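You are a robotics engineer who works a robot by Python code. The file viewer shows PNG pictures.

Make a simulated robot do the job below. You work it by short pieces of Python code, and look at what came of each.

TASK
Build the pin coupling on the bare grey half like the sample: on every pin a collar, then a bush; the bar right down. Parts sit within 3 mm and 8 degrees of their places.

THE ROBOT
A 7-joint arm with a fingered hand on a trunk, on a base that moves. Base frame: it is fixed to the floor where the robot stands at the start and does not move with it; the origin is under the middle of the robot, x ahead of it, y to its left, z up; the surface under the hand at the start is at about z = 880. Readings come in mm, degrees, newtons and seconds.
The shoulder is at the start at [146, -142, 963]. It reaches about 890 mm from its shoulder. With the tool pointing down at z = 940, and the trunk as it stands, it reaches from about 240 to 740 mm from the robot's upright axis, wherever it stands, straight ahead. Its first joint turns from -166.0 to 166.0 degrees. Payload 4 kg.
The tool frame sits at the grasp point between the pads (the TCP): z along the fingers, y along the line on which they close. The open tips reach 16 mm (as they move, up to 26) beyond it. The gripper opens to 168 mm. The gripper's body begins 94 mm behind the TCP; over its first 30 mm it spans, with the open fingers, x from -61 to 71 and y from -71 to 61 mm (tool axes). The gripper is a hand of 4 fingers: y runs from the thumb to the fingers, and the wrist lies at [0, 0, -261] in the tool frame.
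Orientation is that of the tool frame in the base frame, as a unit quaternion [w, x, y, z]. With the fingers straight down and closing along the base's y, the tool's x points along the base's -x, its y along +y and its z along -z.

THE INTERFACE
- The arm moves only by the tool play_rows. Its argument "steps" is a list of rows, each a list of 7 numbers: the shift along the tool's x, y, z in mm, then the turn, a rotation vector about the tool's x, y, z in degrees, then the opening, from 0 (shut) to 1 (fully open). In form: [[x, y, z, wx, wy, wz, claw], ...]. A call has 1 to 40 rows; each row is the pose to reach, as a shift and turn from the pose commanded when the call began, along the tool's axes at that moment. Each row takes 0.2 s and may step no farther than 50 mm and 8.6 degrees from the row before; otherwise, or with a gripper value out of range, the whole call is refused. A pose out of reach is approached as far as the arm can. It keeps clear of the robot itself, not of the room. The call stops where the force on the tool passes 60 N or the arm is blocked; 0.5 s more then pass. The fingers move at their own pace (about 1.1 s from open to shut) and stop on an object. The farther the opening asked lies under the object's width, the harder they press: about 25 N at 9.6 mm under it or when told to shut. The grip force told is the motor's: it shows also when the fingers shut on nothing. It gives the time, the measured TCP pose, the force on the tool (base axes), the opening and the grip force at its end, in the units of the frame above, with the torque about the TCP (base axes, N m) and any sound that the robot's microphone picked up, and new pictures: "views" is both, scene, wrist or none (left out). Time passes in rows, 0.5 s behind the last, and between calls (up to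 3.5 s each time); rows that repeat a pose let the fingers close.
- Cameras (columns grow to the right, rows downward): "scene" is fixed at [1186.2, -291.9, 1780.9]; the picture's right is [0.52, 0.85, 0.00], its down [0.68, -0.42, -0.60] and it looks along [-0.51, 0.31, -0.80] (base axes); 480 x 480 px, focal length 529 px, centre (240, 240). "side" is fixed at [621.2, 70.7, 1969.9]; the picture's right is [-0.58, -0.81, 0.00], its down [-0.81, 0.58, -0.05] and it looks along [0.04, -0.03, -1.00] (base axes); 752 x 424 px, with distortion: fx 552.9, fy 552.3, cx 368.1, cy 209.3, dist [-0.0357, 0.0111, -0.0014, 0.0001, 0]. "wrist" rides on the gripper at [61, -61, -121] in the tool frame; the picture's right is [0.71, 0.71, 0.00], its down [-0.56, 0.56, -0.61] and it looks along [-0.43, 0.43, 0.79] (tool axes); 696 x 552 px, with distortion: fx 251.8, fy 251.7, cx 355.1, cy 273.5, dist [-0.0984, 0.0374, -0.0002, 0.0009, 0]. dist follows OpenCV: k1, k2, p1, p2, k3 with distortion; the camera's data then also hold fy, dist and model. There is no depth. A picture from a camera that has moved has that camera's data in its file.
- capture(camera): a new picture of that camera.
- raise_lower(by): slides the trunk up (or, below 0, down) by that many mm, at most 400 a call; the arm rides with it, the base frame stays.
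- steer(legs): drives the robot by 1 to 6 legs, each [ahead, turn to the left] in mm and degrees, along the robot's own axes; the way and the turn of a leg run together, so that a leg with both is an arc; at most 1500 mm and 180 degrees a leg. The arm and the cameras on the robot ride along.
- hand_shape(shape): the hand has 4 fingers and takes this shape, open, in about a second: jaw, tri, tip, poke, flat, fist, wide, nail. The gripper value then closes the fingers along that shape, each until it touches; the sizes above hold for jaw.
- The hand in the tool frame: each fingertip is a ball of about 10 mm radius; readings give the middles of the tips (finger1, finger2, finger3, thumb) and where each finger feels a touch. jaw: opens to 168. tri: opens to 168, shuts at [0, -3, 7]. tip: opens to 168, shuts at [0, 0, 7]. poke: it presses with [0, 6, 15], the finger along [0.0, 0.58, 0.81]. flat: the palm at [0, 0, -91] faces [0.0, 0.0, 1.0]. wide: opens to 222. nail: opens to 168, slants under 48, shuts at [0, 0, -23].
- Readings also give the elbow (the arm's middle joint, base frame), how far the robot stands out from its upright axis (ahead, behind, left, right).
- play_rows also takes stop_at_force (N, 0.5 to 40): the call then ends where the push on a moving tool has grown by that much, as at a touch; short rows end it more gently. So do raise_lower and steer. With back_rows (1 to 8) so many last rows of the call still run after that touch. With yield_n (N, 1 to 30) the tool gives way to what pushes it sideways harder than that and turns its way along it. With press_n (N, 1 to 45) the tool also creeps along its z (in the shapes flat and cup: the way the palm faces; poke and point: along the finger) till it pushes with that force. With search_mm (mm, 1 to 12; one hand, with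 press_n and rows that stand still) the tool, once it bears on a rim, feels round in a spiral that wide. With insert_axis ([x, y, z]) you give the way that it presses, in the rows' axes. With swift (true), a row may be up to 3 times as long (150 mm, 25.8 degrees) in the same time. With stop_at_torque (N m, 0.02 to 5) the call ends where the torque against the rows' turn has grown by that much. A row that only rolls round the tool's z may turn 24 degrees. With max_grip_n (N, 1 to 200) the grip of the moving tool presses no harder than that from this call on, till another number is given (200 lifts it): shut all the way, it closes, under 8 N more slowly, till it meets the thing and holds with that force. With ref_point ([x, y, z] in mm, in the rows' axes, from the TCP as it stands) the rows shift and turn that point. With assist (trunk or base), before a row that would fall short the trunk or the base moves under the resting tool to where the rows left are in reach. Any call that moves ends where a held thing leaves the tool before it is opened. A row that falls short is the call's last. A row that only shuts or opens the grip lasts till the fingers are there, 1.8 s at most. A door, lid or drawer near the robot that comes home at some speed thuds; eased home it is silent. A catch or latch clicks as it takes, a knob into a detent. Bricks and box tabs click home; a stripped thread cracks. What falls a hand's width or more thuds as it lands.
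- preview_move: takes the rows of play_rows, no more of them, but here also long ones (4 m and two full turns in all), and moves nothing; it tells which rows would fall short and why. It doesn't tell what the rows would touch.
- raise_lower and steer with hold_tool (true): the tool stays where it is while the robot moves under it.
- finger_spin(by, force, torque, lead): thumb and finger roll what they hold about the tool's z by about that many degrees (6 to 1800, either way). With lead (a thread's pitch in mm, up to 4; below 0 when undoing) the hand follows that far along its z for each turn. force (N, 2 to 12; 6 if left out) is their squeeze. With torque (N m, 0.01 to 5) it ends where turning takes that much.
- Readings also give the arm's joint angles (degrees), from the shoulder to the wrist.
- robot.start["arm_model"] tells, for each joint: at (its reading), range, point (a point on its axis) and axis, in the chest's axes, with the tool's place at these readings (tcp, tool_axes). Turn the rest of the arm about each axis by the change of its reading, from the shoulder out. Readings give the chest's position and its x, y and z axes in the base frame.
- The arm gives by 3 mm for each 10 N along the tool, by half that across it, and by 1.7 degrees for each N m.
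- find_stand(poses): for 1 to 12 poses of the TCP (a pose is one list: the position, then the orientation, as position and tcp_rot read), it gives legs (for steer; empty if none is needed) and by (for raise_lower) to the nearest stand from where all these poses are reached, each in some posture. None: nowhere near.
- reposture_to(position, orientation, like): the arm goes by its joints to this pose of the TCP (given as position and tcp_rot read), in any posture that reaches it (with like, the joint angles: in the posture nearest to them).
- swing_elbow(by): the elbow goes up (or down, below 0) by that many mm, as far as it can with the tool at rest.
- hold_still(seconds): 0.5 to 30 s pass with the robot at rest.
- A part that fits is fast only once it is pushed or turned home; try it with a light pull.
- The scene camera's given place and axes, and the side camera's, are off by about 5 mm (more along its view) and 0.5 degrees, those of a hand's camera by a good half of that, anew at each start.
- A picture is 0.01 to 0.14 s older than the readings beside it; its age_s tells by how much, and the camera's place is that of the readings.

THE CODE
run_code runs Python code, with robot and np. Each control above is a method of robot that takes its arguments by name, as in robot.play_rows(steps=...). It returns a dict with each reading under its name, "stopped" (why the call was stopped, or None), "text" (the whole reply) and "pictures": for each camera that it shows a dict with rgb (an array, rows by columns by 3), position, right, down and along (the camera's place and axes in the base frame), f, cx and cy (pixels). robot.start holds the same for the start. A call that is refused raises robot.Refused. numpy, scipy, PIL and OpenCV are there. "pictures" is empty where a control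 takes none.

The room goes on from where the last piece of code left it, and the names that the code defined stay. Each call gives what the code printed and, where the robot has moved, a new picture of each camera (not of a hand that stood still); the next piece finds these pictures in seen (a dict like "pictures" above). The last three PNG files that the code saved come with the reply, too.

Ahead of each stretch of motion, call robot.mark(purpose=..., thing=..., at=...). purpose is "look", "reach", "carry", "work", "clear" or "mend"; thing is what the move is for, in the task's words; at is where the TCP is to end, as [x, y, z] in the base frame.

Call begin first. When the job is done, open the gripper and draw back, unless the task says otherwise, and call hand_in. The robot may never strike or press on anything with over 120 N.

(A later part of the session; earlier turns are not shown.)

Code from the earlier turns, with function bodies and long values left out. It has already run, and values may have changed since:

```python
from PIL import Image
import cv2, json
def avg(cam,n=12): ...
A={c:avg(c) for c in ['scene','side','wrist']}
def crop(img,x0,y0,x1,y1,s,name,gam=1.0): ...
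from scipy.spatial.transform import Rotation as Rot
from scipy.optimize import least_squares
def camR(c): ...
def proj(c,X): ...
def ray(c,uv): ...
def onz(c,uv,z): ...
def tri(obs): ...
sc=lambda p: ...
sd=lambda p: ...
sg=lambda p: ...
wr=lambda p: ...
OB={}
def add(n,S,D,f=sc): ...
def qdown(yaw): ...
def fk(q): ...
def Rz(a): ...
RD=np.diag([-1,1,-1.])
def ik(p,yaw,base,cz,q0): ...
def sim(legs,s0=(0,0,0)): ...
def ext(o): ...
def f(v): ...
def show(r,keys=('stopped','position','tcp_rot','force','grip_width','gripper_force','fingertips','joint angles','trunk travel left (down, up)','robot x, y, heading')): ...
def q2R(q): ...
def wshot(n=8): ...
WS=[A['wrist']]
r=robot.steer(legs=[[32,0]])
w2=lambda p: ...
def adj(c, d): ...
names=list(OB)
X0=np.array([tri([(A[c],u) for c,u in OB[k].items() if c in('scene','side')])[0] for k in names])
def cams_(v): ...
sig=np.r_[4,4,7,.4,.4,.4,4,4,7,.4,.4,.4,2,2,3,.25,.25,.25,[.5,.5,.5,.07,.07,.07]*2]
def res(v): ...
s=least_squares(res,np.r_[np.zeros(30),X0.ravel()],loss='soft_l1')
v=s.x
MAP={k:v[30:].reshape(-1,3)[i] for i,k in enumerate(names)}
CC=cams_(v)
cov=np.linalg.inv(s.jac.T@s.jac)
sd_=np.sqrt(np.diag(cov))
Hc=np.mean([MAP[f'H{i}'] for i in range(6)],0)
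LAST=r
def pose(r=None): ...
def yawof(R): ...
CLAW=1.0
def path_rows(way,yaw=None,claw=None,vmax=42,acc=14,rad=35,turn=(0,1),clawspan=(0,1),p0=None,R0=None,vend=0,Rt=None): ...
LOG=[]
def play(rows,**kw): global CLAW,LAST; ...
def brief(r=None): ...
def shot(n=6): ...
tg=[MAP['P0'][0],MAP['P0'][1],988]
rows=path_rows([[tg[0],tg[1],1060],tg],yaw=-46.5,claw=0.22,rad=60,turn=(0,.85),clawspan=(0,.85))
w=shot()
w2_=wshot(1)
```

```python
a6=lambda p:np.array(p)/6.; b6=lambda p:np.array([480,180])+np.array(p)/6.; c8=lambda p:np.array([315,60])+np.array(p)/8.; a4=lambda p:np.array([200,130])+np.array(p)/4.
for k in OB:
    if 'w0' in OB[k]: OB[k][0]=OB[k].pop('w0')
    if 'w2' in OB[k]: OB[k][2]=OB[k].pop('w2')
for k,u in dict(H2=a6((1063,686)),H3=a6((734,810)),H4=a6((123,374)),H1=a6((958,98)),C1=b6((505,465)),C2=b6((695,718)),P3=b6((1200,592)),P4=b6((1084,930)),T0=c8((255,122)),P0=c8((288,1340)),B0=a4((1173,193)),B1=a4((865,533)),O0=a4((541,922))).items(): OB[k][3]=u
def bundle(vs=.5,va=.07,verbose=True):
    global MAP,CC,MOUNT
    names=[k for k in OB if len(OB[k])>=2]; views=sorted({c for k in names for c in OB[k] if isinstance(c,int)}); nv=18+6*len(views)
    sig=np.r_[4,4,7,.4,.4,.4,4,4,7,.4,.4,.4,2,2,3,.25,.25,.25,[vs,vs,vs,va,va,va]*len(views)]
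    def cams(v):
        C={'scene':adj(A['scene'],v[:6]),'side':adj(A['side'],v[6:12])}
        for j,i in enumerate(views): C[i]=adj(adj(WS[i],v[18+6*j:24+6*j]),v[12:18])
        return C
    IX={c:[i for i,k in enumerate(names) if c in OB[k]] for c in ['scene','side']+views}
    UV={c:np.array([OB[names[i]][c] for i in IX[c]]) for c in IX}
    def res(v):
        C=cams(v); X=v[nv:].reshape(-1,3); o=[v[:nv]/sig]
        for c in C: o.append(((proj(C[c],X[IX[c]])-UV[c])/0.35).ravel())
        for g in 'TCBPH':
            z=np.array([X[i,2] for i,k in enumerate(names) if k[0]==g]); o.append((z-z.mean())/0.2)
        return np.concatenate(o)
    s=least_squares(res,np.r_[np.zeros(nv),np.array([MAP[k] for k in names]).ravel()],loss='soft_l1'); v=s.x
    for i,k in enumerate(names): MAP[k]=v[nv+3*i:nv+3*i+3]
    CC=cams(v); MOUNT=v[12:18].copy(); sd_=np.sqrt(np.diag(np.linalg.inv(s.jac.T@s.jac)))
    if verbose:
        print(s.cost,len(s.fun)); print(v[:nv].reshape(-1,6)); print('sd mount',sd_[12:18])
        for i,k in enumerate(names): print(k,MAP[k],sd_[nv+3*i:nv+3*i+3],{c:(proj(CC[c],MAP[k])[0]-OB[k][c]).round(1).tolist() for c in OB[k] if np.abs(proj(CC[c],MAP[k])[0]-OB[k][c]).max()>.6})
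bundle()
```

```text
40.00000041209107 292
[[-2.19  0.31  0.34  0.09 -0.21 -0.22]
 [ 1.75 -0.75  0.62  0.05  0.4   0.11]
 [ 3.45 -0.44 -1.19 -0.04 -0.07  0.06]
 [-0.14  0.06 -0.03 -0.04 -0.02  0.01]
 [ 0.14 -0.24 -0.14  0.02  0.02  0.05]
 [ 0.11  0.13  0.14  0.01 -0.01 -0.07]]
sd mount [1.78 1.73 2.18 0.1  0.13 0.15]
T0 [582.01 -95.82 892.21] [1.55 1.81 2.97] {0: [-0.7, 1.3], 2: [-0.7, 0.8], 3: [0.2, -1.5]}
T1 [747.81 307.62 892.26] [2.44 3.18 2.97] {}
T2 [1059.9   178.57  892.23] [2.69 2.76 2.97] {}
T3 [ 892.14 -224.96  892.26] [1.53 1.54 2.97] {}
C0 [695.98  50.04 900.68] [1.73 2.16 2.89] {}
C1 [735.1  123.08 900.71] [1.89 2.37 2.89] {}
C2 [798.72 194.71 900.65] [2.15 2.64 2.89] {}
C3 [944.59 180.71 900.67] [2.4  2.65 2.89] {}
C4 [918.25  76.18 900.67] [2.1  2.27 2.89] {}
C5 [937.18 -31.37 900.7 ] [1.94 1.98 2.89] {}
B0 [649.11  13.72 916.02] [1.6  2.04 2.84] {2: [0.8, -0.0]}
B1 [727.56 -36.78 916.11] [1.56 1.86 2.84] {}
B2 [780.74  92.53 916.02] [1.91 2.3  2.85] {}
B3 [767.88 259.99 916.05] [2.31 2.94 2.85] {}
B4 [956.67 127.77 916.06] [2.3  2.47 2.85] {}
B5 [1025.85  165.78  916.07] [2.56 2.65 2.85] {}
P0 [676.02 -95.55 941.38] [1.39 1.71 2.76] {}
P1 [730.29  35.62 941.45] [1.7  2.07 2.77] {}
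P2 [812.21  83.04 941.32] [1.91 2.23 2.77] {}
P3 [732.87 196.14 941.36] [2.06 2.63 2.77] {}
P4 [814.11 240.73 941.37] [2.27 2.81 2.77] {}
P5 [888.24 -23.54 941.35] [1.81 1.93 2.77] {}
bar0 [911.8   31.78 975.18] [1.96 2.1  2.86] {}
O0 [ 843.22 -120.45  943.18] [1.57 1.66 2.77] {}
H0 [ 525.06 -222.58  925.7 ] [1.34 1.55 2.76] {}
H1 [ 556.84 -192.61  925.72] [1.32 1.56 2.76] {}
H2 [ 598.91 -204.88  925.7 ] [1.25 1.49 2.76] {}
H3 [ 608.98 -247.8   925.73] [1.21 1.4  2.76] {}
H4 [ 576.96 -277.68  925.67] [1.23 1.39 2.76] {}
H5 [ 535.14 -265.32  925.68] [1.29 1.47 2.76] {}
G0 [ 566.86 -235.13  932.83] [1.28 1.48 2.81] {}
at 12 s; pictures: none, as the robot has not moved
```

```python
from scipy.ndimage import map_coordinates, gaussian_filter
Ms=[(pose(w_['last'])[1].T@(w_['position']-pose(w_['last'])[0]),Rot.from_matrix(pose(w_['last'])[1].T@camR(w_))) for w_ in WS]
el=np.arctan2(0.615,0.7885)
Rm=np.array([[1,1,0],[-np.cos(el),np.cos(el),-np.sin(el)*2**.5],[-np.sin(el),np.sin(el),np.cos(el)*2**.5]]).T/2**.5
print(Rm.T,Rot.from_matrix(Rm).as_rotvec(degrees=True))
TC={k:WS[0][k] for k in('f','fy','cx','cy','dist')}; TC['position']=np.array([61.3,-61.0,-120.6]); TC['right'],TC['down'],TC['along']=Rm.T
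def sph(c,X,r,ang):
    d=np.array(X,float)-c['position']; D=np.linalg.norm(d); d/=D; R=camR(c)
    e1=R[:,0]-d*(d@R[:,0]); e1/=np.linalg.norm(e1); e2=np.cross(d,e1); a=np.radians(ang); s=r/D
    return proj(c,c['position']+100*(np.sqrt(1-s*s)*d+s*(np.cos(a)[:,None]*e1+np.sin(a)[:,None]*e2)))
def over(img,box,s,curves,name,gam=0.8,pts=None):
    im=np.array(crop(img,*box,s,None,gam))
    for cv,col in curves:
        for u in cv: cv2.circle(im,(int(round((u[0]-box[0])*s)),int(round((u[1]-box[1])*s))),1,col,-1)
    Image.fromarray(im).save(name)
ang=np.arange(0,360,6.)
def tips(rho): return [(rho,0,7),(0,rho,7),(-rho,0,7),(0,-rho,7)]
c=adj(TC,MOUNT)
over(WS[3]['rgb'],(270,180,440,330),8,[(sph(c,t,10,ang),(255,0,0)) for t in tips(28.5)],'a.png')
over(WS[2]['rgb'],(140,100,560,370),4,[(sph(c,t,10,ang),(255,0,0)) for t in tips(92.8)],'b.png')
```

```text
[[ 0.71  0.71  0.  ]
 [-0.56  0.56 -0.62]
 [-0.43  0.43  0.79]] [-35.95 -14.89  43.31]
at 12 s; pictures: a.png, b.png
```

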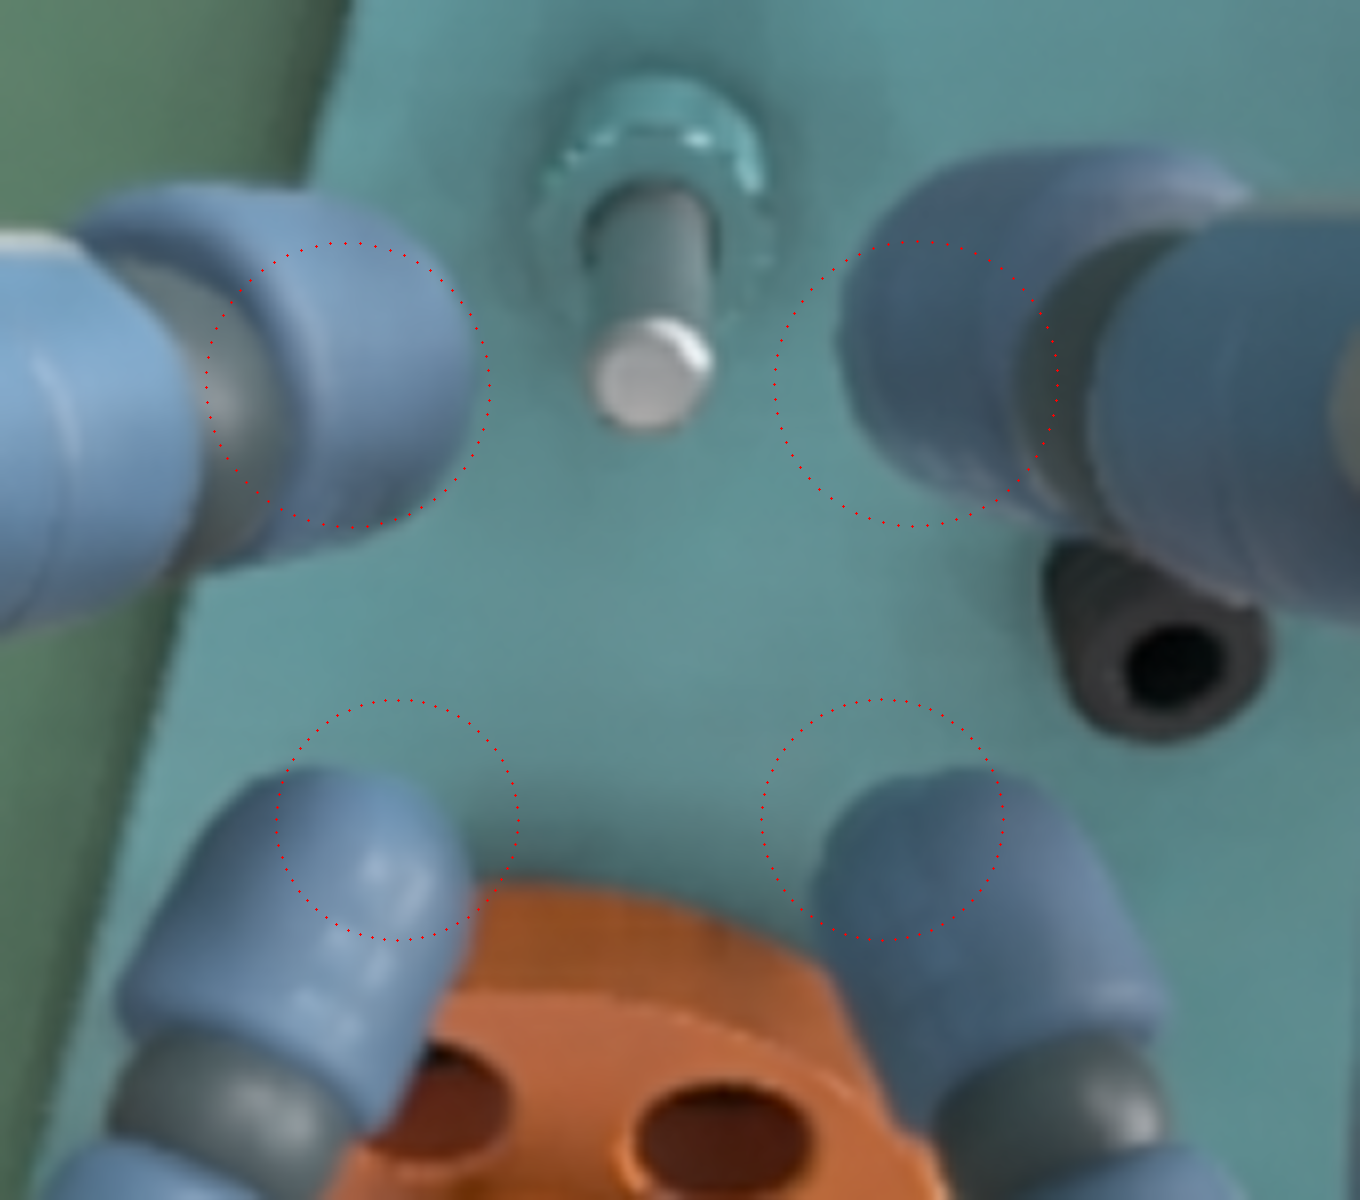

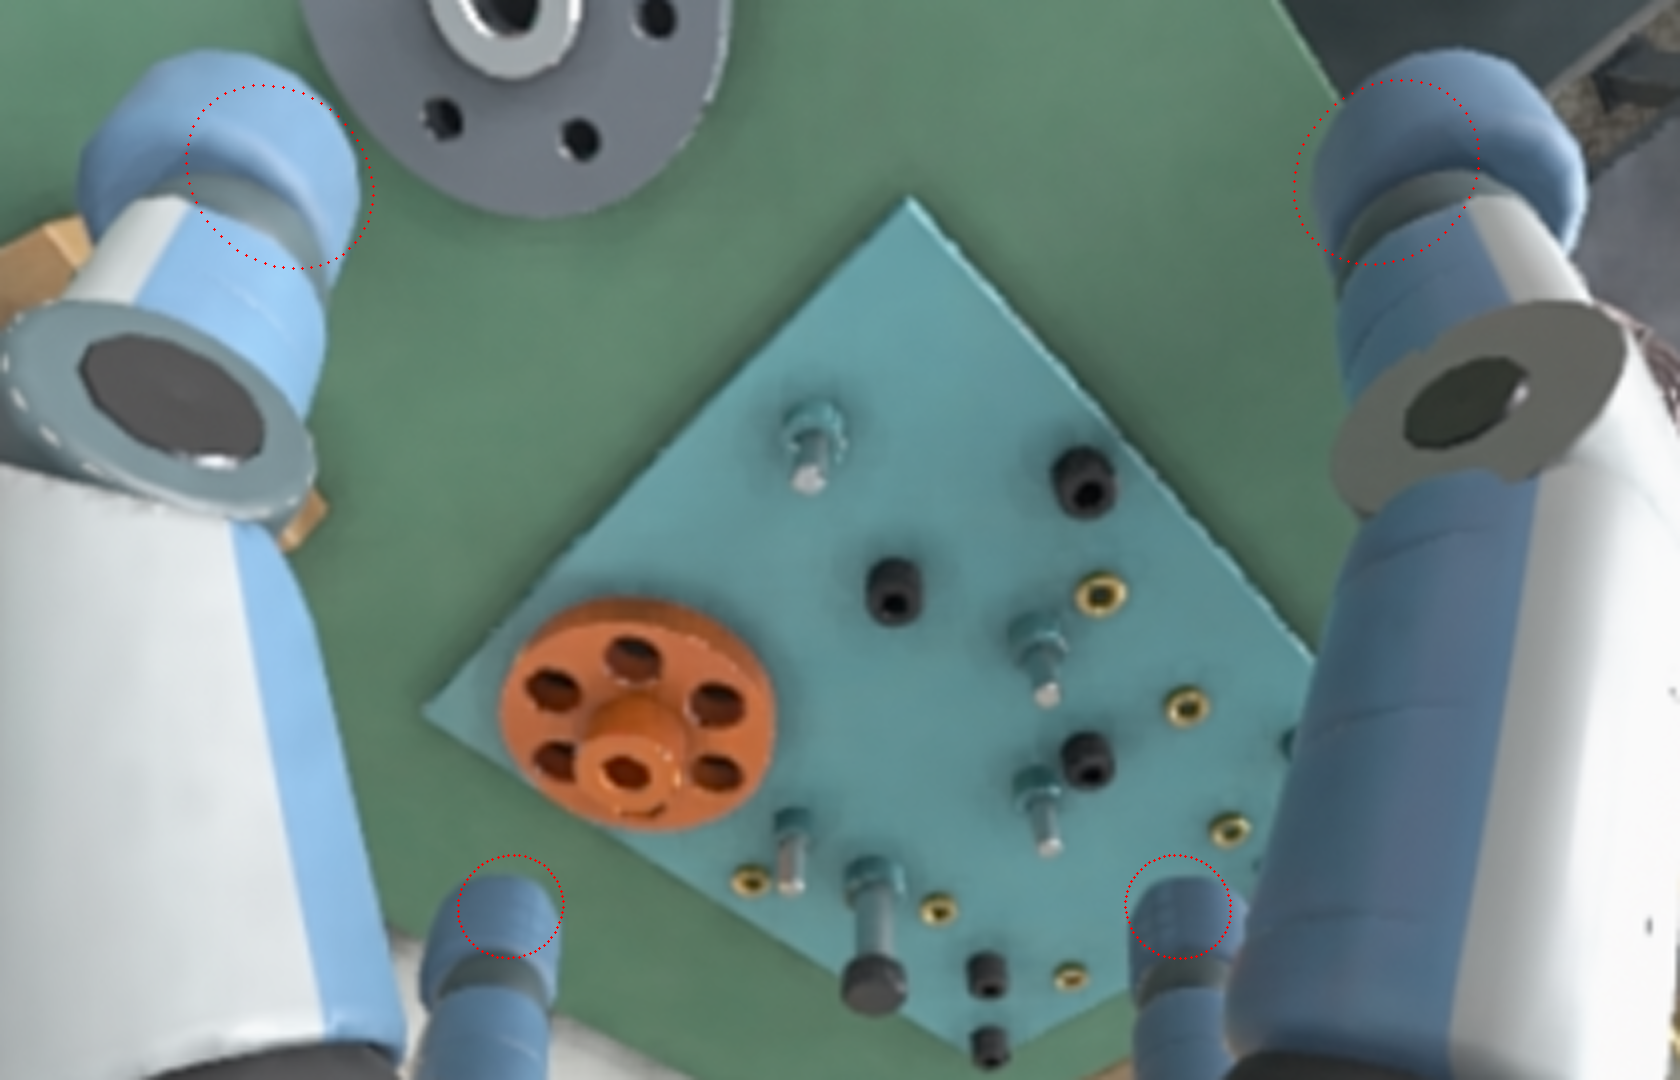

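```python
w=wshot(6); print(w['position'],np.abs(w['rgb']-WS[3]['rgb']).mean())
over(w['rgb'],(270,180,440,330),8,[(sph(c,t,10,ang),(255,0,0)) for t in LAST['fingertips']],'a.png')
print(robot.preview_move(steps=[[0,0,0,0,0,0,.22]])['text'])
print(LAST['text'])
```

```text
[ 591.   -93.7 1107.1] 6.3964877
every row is in reach
fingertips at the last pose, as now bent (base frame): [[656.0, -73.0, 980.0], [701.0, -75.0, 980.0], [700.0, -120.0, 980.0], [657.0, -117.0, 980.0]]
time: 11.9
position: [678.6, -96.7, 986.4]
tcp_rot: [-0.001, 0.395, 0.919, 0.0]
force: [0.4, -0.3, -0.1]
moment: [-0.03, 0.02, 0.03]
grip_width: 47.2
gripper_force: 0.0
shape: jaw
fingertips: [[36.1, 0.5, 7.4], [0.6, 35.6, 6.7], [-36.3, 0.3, 6.7], [-0.4, -30.4, 7.3]]
joint angles: [50.4, -39.3, 6.4, 112.3, 0.2, 61.5, -76.8]
elbow: [454.3, 51.5, 1352.5]
joints allow a turn about the tool's z of: [270.0, -100.0]
trunk travel left (down, up): [-581.0, 9.0]
robot x, y, heading: [296.0, 267.5, -22.2]
stands out: [570.0, 255.0, 267.0, 268.0]
chest position: [294.2, 267.7, 1097.2]
chest axes: [[0.9264, -0.3764, 0.0001], [0.3764, 0.9264, 0.0], [-0.0001, 0.0, 1.0]]
at 12 s; pictures: scene, wrist, side, a.png
```

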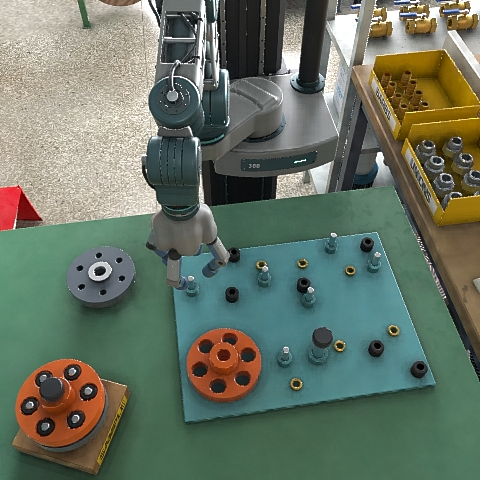

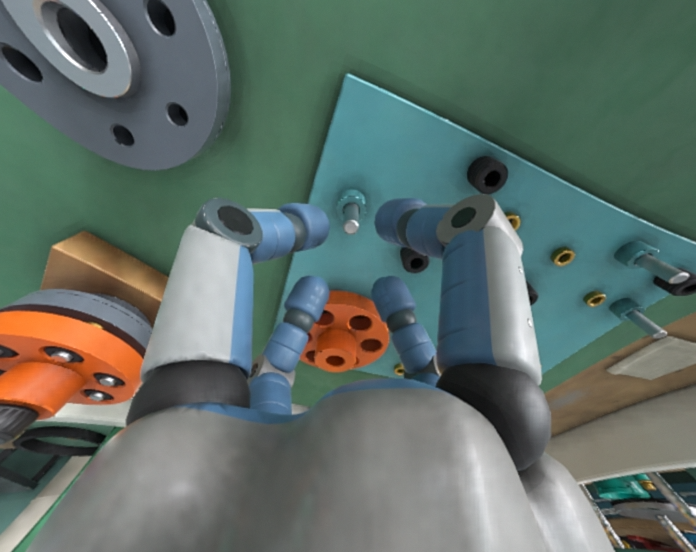

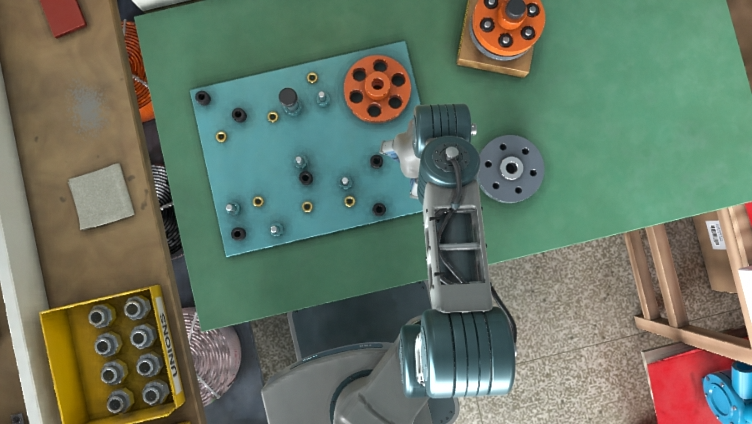

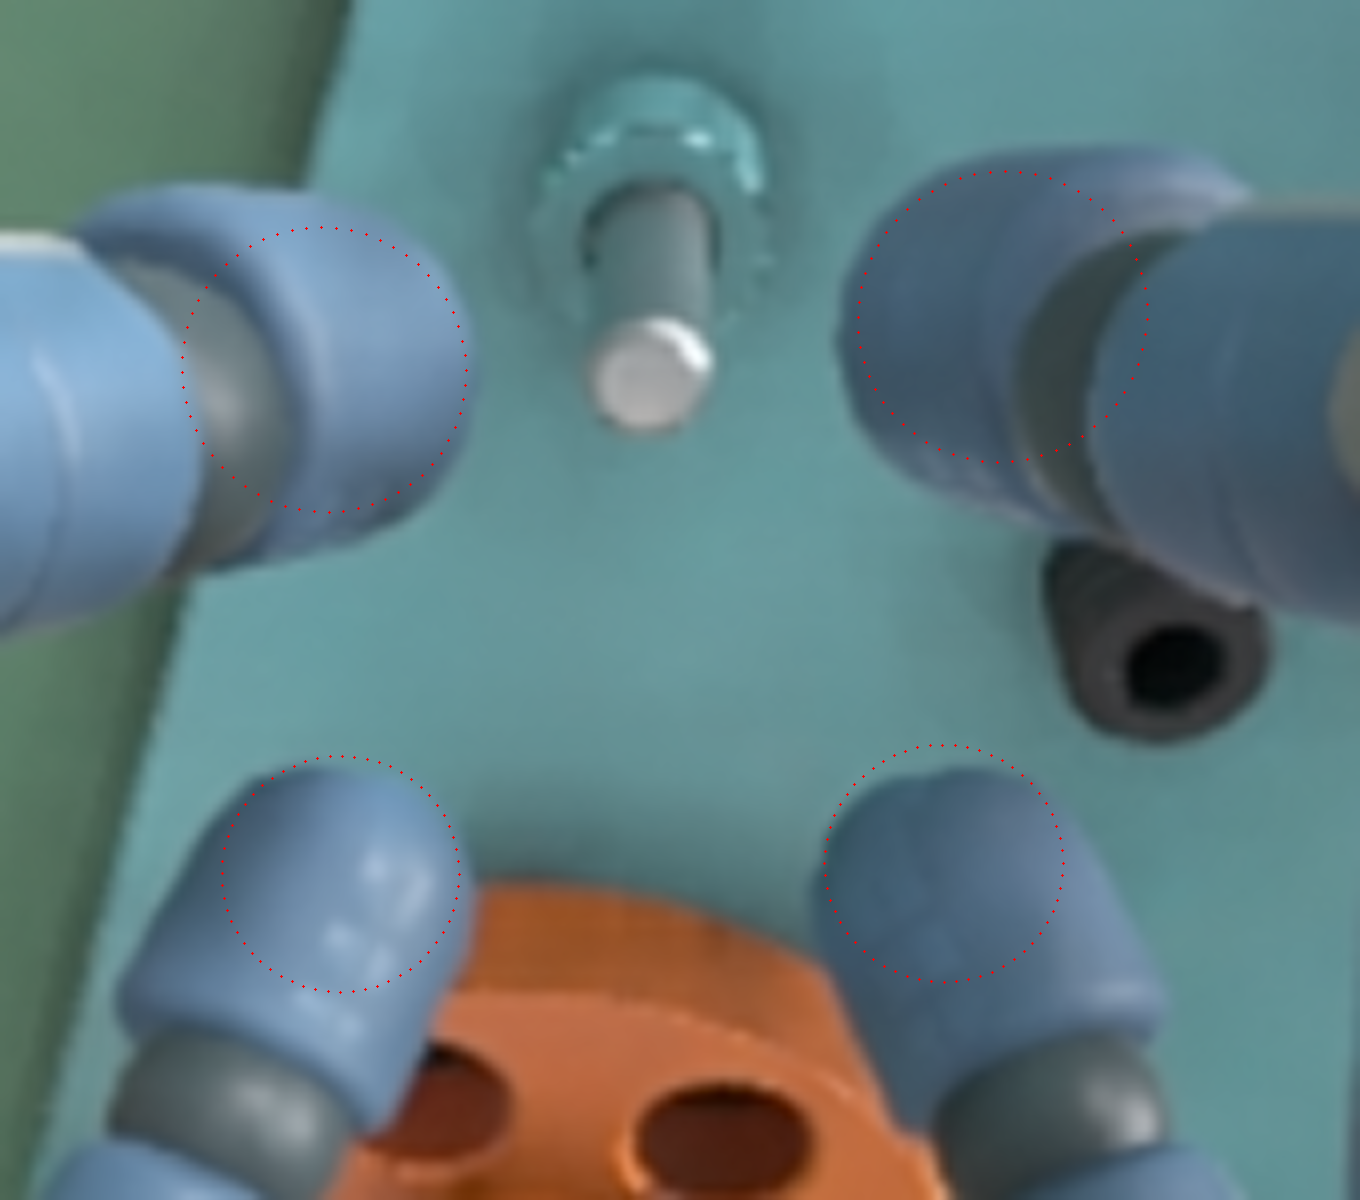

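```python
TM=np.array([61.2,-61.2,-120.7]); TC['position']=TM.copy()
def cpose(w=None):
    w=w or robot.capture(camera='wrist')['pictures']['wrist']
    R=camR(w)@Rm.T; return w['position']-R@TM,R
def pr(way,**kw):
    p0,R0=cpose(); return path_rows(way,p0=p0,R0=R0,**kw)
def brief(r=None):
    r=r or LAST; p,R=cpose()
    print('t',r['time'],'stop',r['stopped'],'p',p,'read',r['position'],'yaw %.1f'%yawof(R),'tilt',np.degrees(R[:2,2]),'F',r['force'],'M',r['moment'],'w',r['grip_width'],'gf',r['gripper_force'])
    print('   tips',r['fingertips'],'q',r['joint angles'],'trunk',r['trunk travel left (down, up)'][1], {k:v for k,v in r.items() if k not in robot.start and k!='pictures' and not k.startswith('joints allow')})
brief()
tg=[MAP['P0'][0],MAP['P0'][1],936.5]
rows=pr([tg],yaw=-46.5,claw=0.15,acc=9)
print(np.array(rows))
robot.mark(purpose='reach',thing='pin',at=[float(x) for x in tg])
play(rows); brief(); w=shot(); crop(w['rgb'],270,180,440,340,6,'a.png')
```

```text
t 11.9 stop None p [677.01 -96.06 986.04] read [678.6, -96.7, 986.4] yaw -46.6 tilt [-0.24  0.01] F [0.4, -0.3, -0.1] M [-0.03, 0.02, 0.03] w 47.2 gf 0.0
   tips [[36.1, 0.5, 7.4], [0.6, 35.6, 6.7], [-36.3, 0.3, 6.7], [-0.4, -30.4, 7.3]] q [50.4, -39.3, 6.4, 112.3, 0.2, 61.5, -76.8] trunk 9.0 {}
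[[ 0.07 -0.02  3.81 -0.01 -0.01 -0.01  0.21]
 [ 0.28 -0.07 15.24 -0.05 -0.05 -0.02  0.2 ]
 [ 0.63 -0.15 34.3  -0.12 -0.12 -0.05  0.17]
 [ 0.84 -0.2  45.73 -0.16 -0.16 -0.07  0.16]
 [ 0.91 -0.21 49.54 -0.17 -0.17 -0.07  0.15]]
t 13.6 stop None p [675.49 -95.53 936.93] read [677.1, -94.7, 937.0] yaw -46.6 tilt [ 0.08 -0.13] F [-0.4, -0.1, 0.6] M [0.0, 0.01, -0.01] w 26.0 gf 0.0
   tips [[17.3, 0.6, 4.5], [-0.1, 17.0, 4.6], [-17.5, -0.3, 4.6], [-0.3, -19.5, 4.9]] q [50.8, -39.8, 10.8, 117.6, 0.1, 51.4, -76.7] trunk 9.0 {}
at 14 s; pictures: scene, wrist, side, a.png
```

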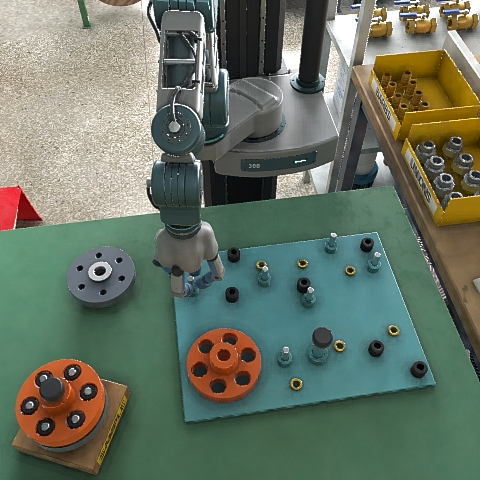

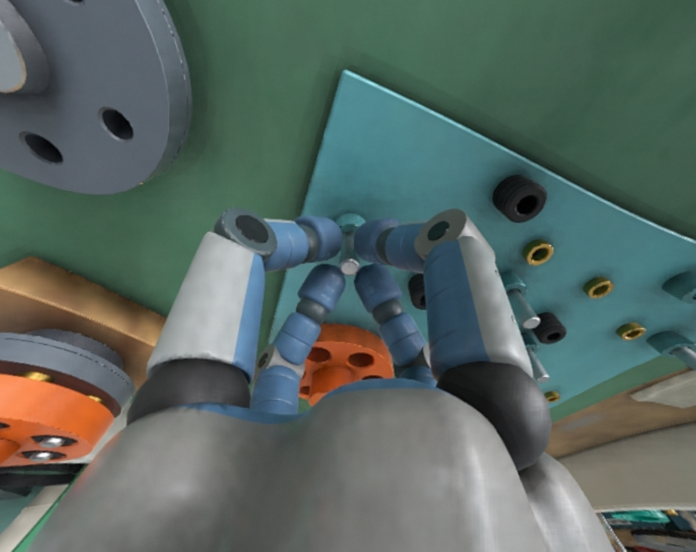

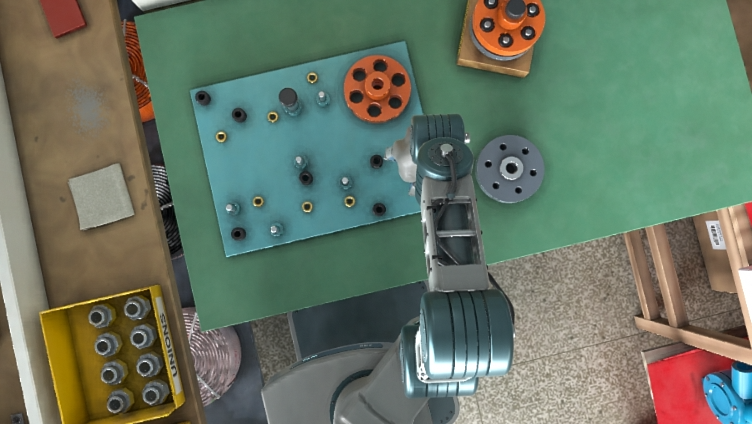

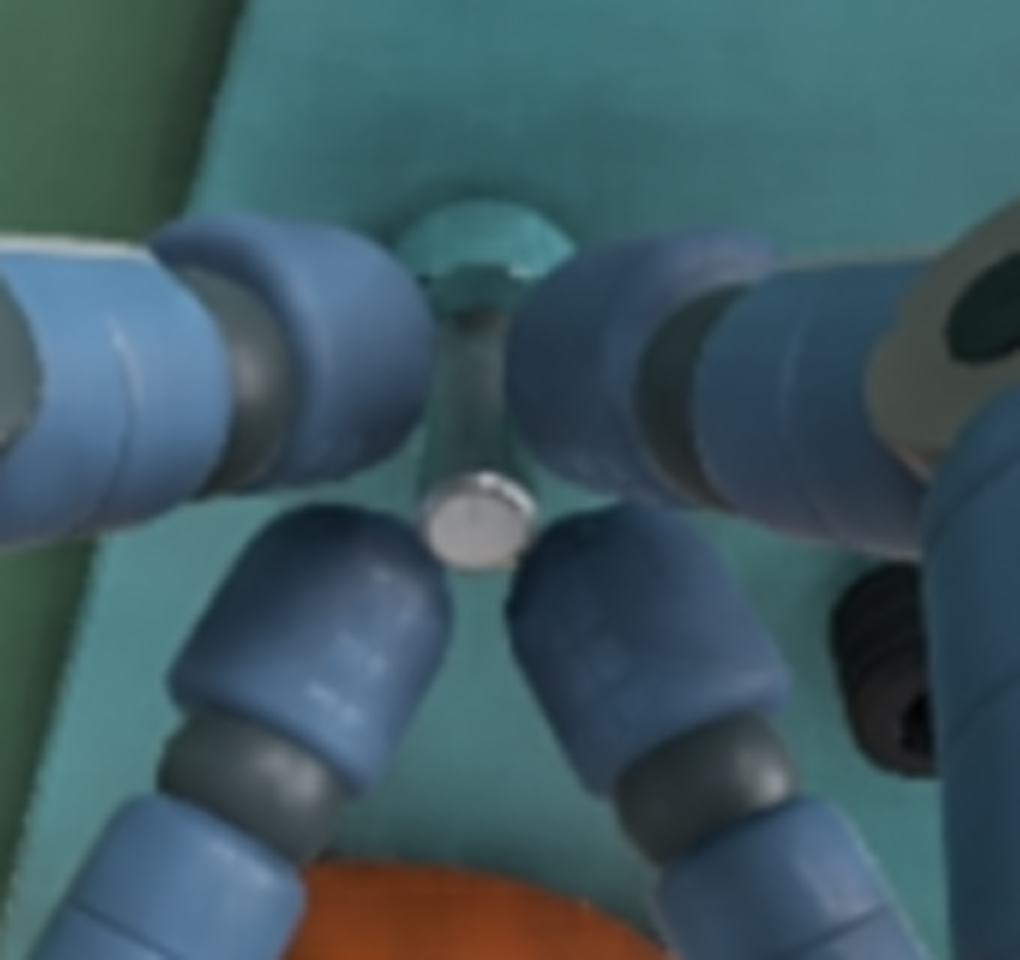

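```python
def mark_pts(w,keys,box,s,name,cam=None,gam=0.8):
    cam=cam or adj(w,MOUNT); im=np.array(crop(w['rgb'],*box,s,None,gam))
    for k in keys:
        u=proj(cam,MAP[k])[0]; x,y=int((u[0]-box[0])*s),int((u[1]-box[1])*s)
        if 0<=x<im.shape[1] and 0<=y<im.shape[0]:
            cv2.drawMarker(im,(x,y),(255,0,0),cv2.MARKER_CROSS,9,1); cv2.putText(im,k,(x+25,y-25),0,0.5,(255,255,0),1)
    Image.fromarray(im).save(name)
mark_pts(w,MAP,(480,160,696,420),6,'a.png'); mark_pts(w,MAP,(0,60,200,200),6,'b.png'); crop(w['rgb'],0,300,150,480,7,'c.png',0.7)
print(proj(adj(w,MOUNT),MAP['P0']),np.array([270,180])+np.array([478,524])/6)
```

```text
[[349.44 269.24]] [349.67 267.33]
at 14 s; pictures: a.png, b.png, c.png
```

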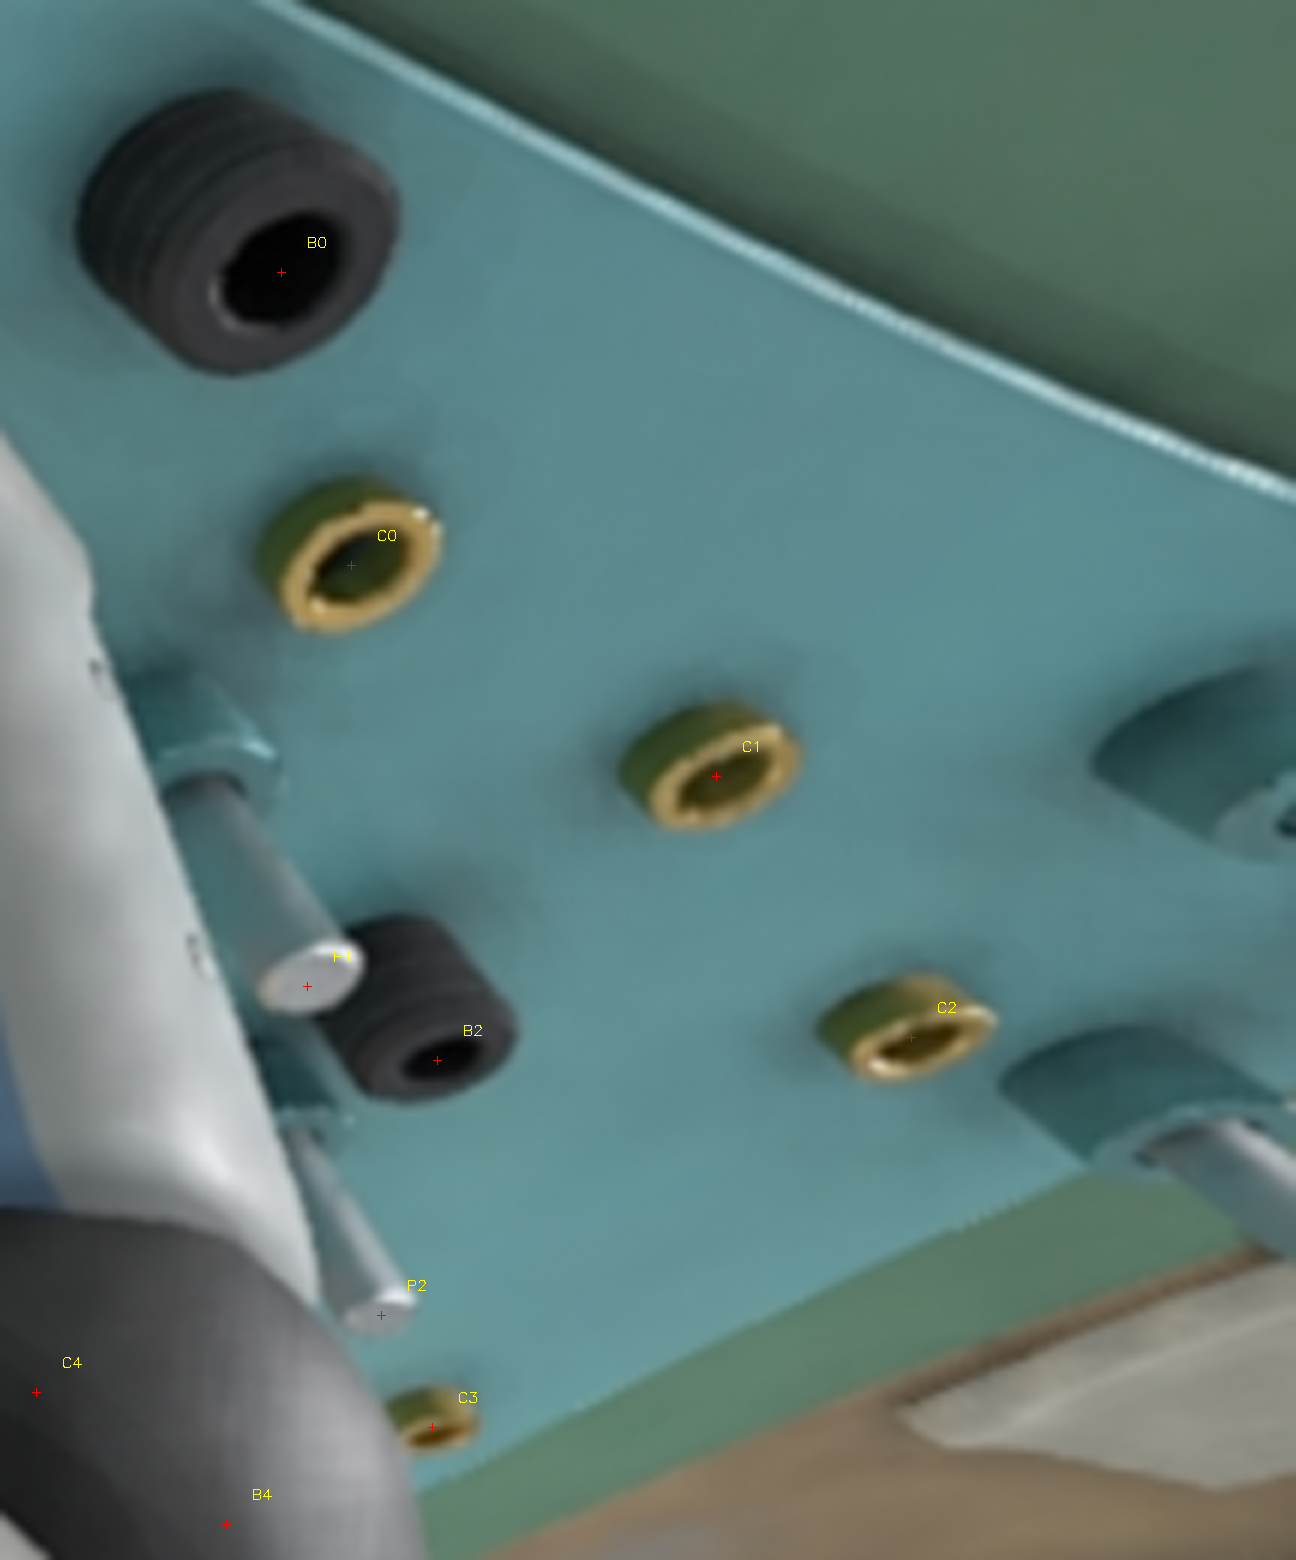

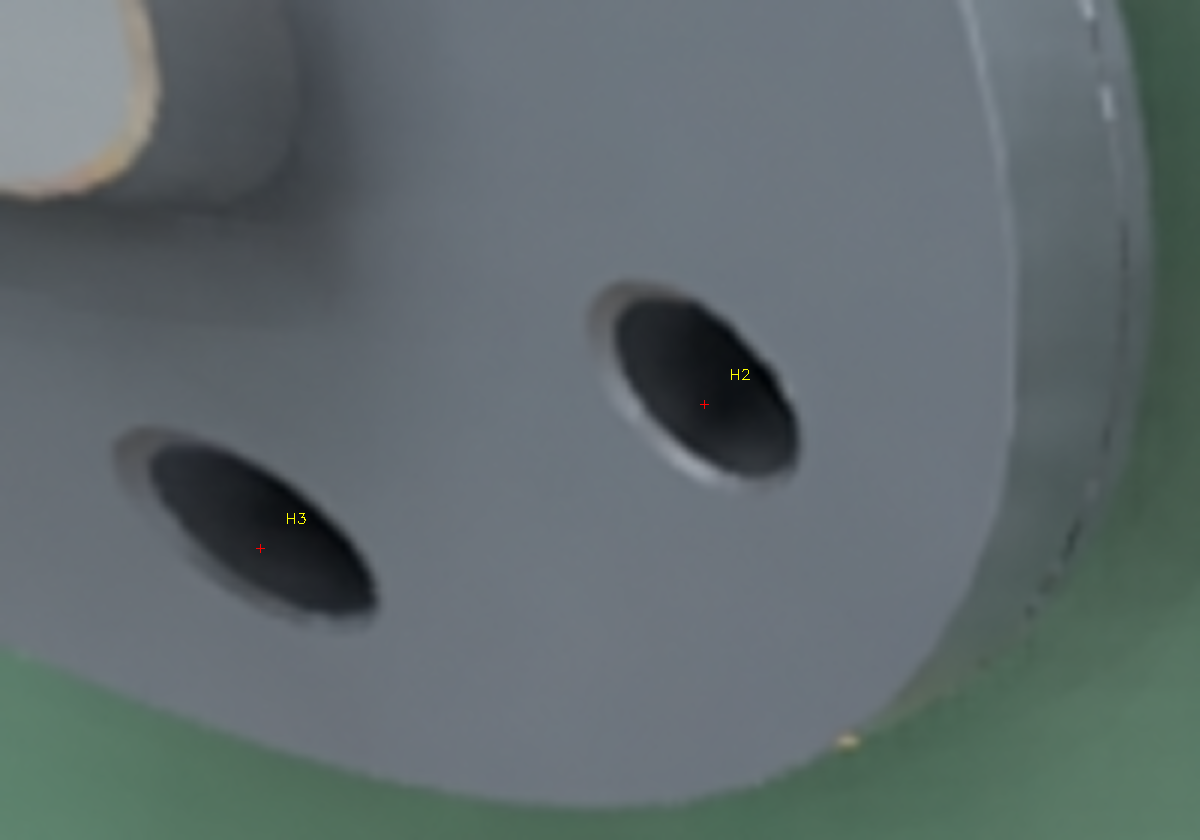

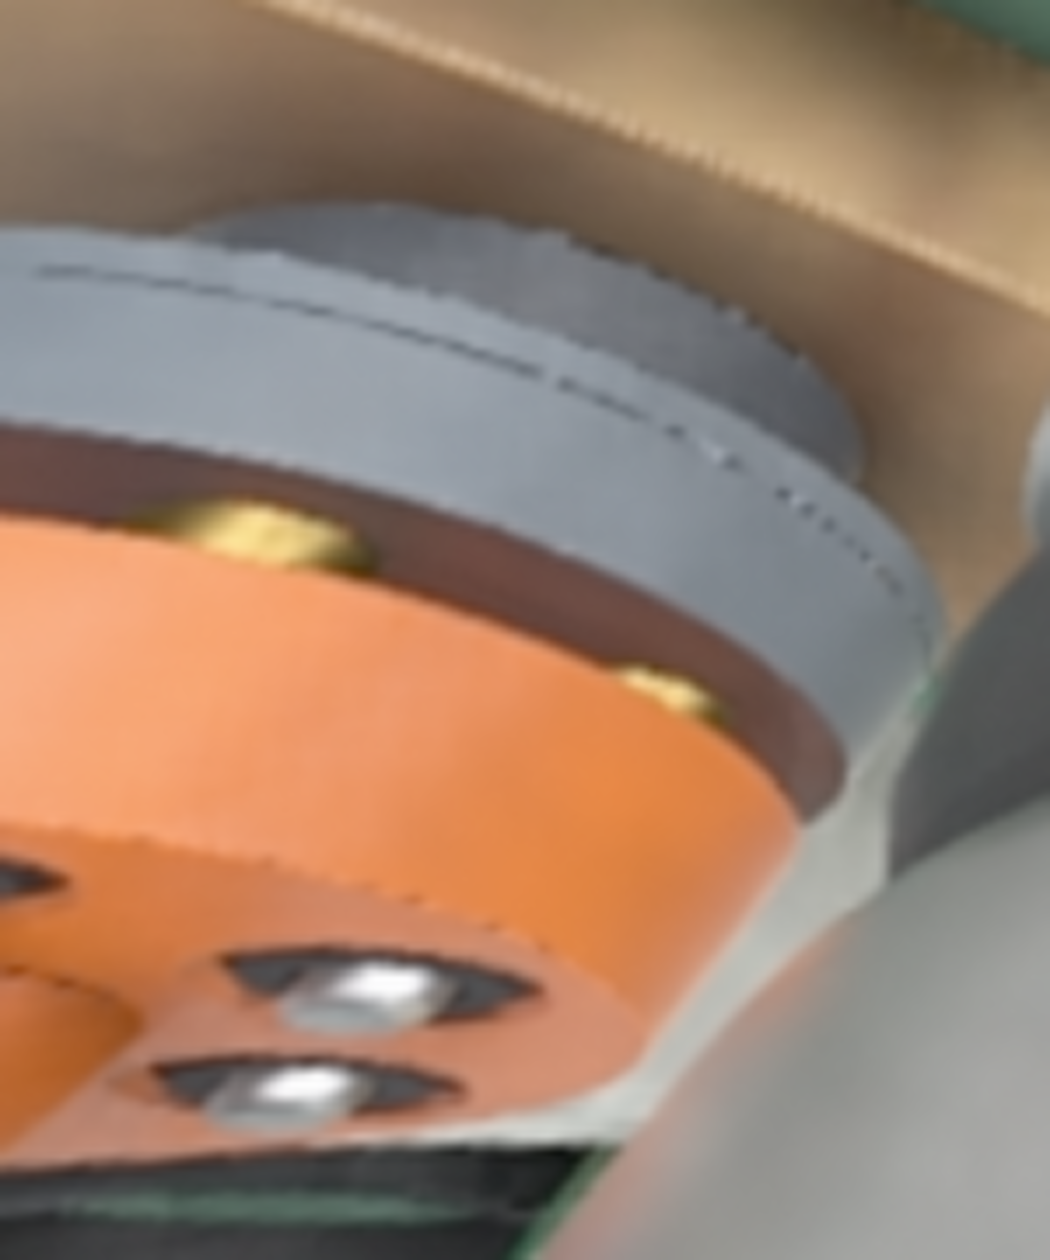

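```python
a=lambda p:np.array([480,160])+np.array(p)/6.; b=lambda p:np.array([0,60])+np.array(p)/6.
for k,u in dict(B0=a((281,270)),C0=a((360,566)),C1=a((726,775)),C2=a((924,1040)),P1=a((312,984)),B2=a((442,1059)),P2=a((381,1316)),C3=a((434,1434)),H2=b((695,385)),H3=b((247,527)),P0=np.array([349.67,267.5])).items(): OB[k][4]=u
for k in OB:
    if k=='T0':
        for c_ in (0,2,3): OB[k].pop(c_,None)
bundle(0.6,0.08)
def tool_of(i,X):
    c=CC[i]; ct=adj(TC,MOUNT); return camR(ct)@(camR(c).T@(np.array(X)-c['position']))+ct['position']
print(tool_of(4,MAP['P0']))
```

```text
36.42588013048843 314
[[-1.86  0.38  1.77  0.12 -0.21 -0.24]
 [ 1.25  0.18  1.75  0.09  0.41  0.12]
 [ 4.4  -0.01 -0.89 -0.06 -0.12  0.  ]
 [-0.18  0.04 -0.02 -0.04 -0.03  0.03]
 [ 0.24 -0.34 -0.27  0.02  0.02  0.09]
 [ 0.04 -0.15 -0.18  0.01  0.02 -0.03]
 [ 0.08  0.54  0.54  0.01 -0.02 -0.1 ]]
sd mount [1.81 1.69 2.12 0.1  0.13 0.15]
T0 [582.1  -94.76 893.6 ] [1.59 1.9  2.84] {}
T1 [747.79 307.42 893.59] [2.42 3.16 2.84] {}
T2 [1059.29  178.57  893.56] [2.7  2.75 2.84] {}
T3 [ 891.85 -224.05  893.57] [1.52 1.56 2.83] {}
C0 [696.17  50.69 901.5 ] [1.69 2.12 2.75] {}
C1 [734.84 123.34 901.45] [1.87 2.36 2.75] {}
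C2 [798.29 195.   901.42] [2.13 2.63 2.76] {}
C3 [944.39 180.76 901.5 ] [2.39 2.63 2.76] {}
C4 [917.9   76.55 901.45] [2.1  2.26 2.76] {}
C5 [936.83 -30.82 901.49] [1.93 1.98 2.76] {}
B0 [649.48  13.92 916.35] [1.58 2.03 2.72] {3: [-0.8, 0.3]}
B1 [727.56 -36.1  916.46] [1.55 1.87 2.71] {}
B2 [780.46  93.02 916.34] [1.87 2.27 2.71] {}
B3 [767.76 260.18 916.39] [2.3  2.93 2.72] {}
B4 [956.28 128.14 916.41] [2.3  2.46 2.72] {}
B5 [1025.36  166.1   916.41] [2.57 2.64 2.72] {}
P0 [675.98 -94.63 941.64] [1.38 1.73 2.64] {}
P1 [730.24  36.18 941.74] [1.67 2.06 2.64] {}
P2 [812.13  83.25 941.57] [1.89 2.22 2.64] {}
P3 [732.83 196.44 941.66] [2.04 2.62 2.64] {}
P4 [813.94 240.97 941.66] [2.25 2.79 2.65] {}
P5 [888.01 -22.94 941.65] [1.8  1.93 2.64] {}
bar0 [911.49  32.26 975.67] [1.96 2.1  2.73] {}
O0 [ 843.04 -119.68  943.67] [1.57 1.68 2.66] {}
H0 [ 525.17 -221.72  925.89] [1.33 1.58 2.65] {}
H1 [ 557.05 -191.79  925.91] [1.3  1.59 2.64] {}
H2 [ 599.07 -204.07  925.91] [1.24 1.52 2.64] {}
H3 [ 609.1  -246.95  925.93] [1.19 1.43 2.64] {}
H4 [ 577.12 -276.83  925.87] [1.22 1.42 2.64] {}
H5 [ 535.24 -264.44  925.88] [1.29 1.5  2.65] {}
G0 [ 566.96 -234.26  933.01] [1.27 1.51 2.7 ] {}
[ 0.81  0.44 -4.82]
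at 14 s; pictures: none, as the robot has not moved
```

```python
robot.mark(purpose='reach',thing='pin',at=[676,-95,937])
play([[0,0,0,0,0,0,0.0]],max_grip_n=12); brief(); w=shot(); crop(w['rgb'],270,180,440,340,6,'a.png')
```

```text
t 14.9 stop None p [675.48 -95.55 936.93] read [677.0, -94.7, 937.0] yaw -46.6 tilt [ 0.08 -0.14] F [-0.3, 0.5, 0.2] M [0.01, 0.01, 0.01] w 8.8 gf 11.8
   tips [[13.0, -0.7, 6.0], [0.8, 13.8, 6.2], [-13.3, 0.0, 6.5], [0.8, -12.5, 5.9]] q [50.8, -39.8, 10.8, 117.6, 0.1, 51.4, -76.7] trunk 9.0 {'mean force': [0.0, 0.01, 0.19], 'touch': [[6.0, 0.5, 5.4], [-0.8, 5.4, 5.6], [-6.2, 1.0, 6.1], [0.1, -6.7, 6.7]]}
at 15 s; pictures: scene, wrist, side, a.png
```

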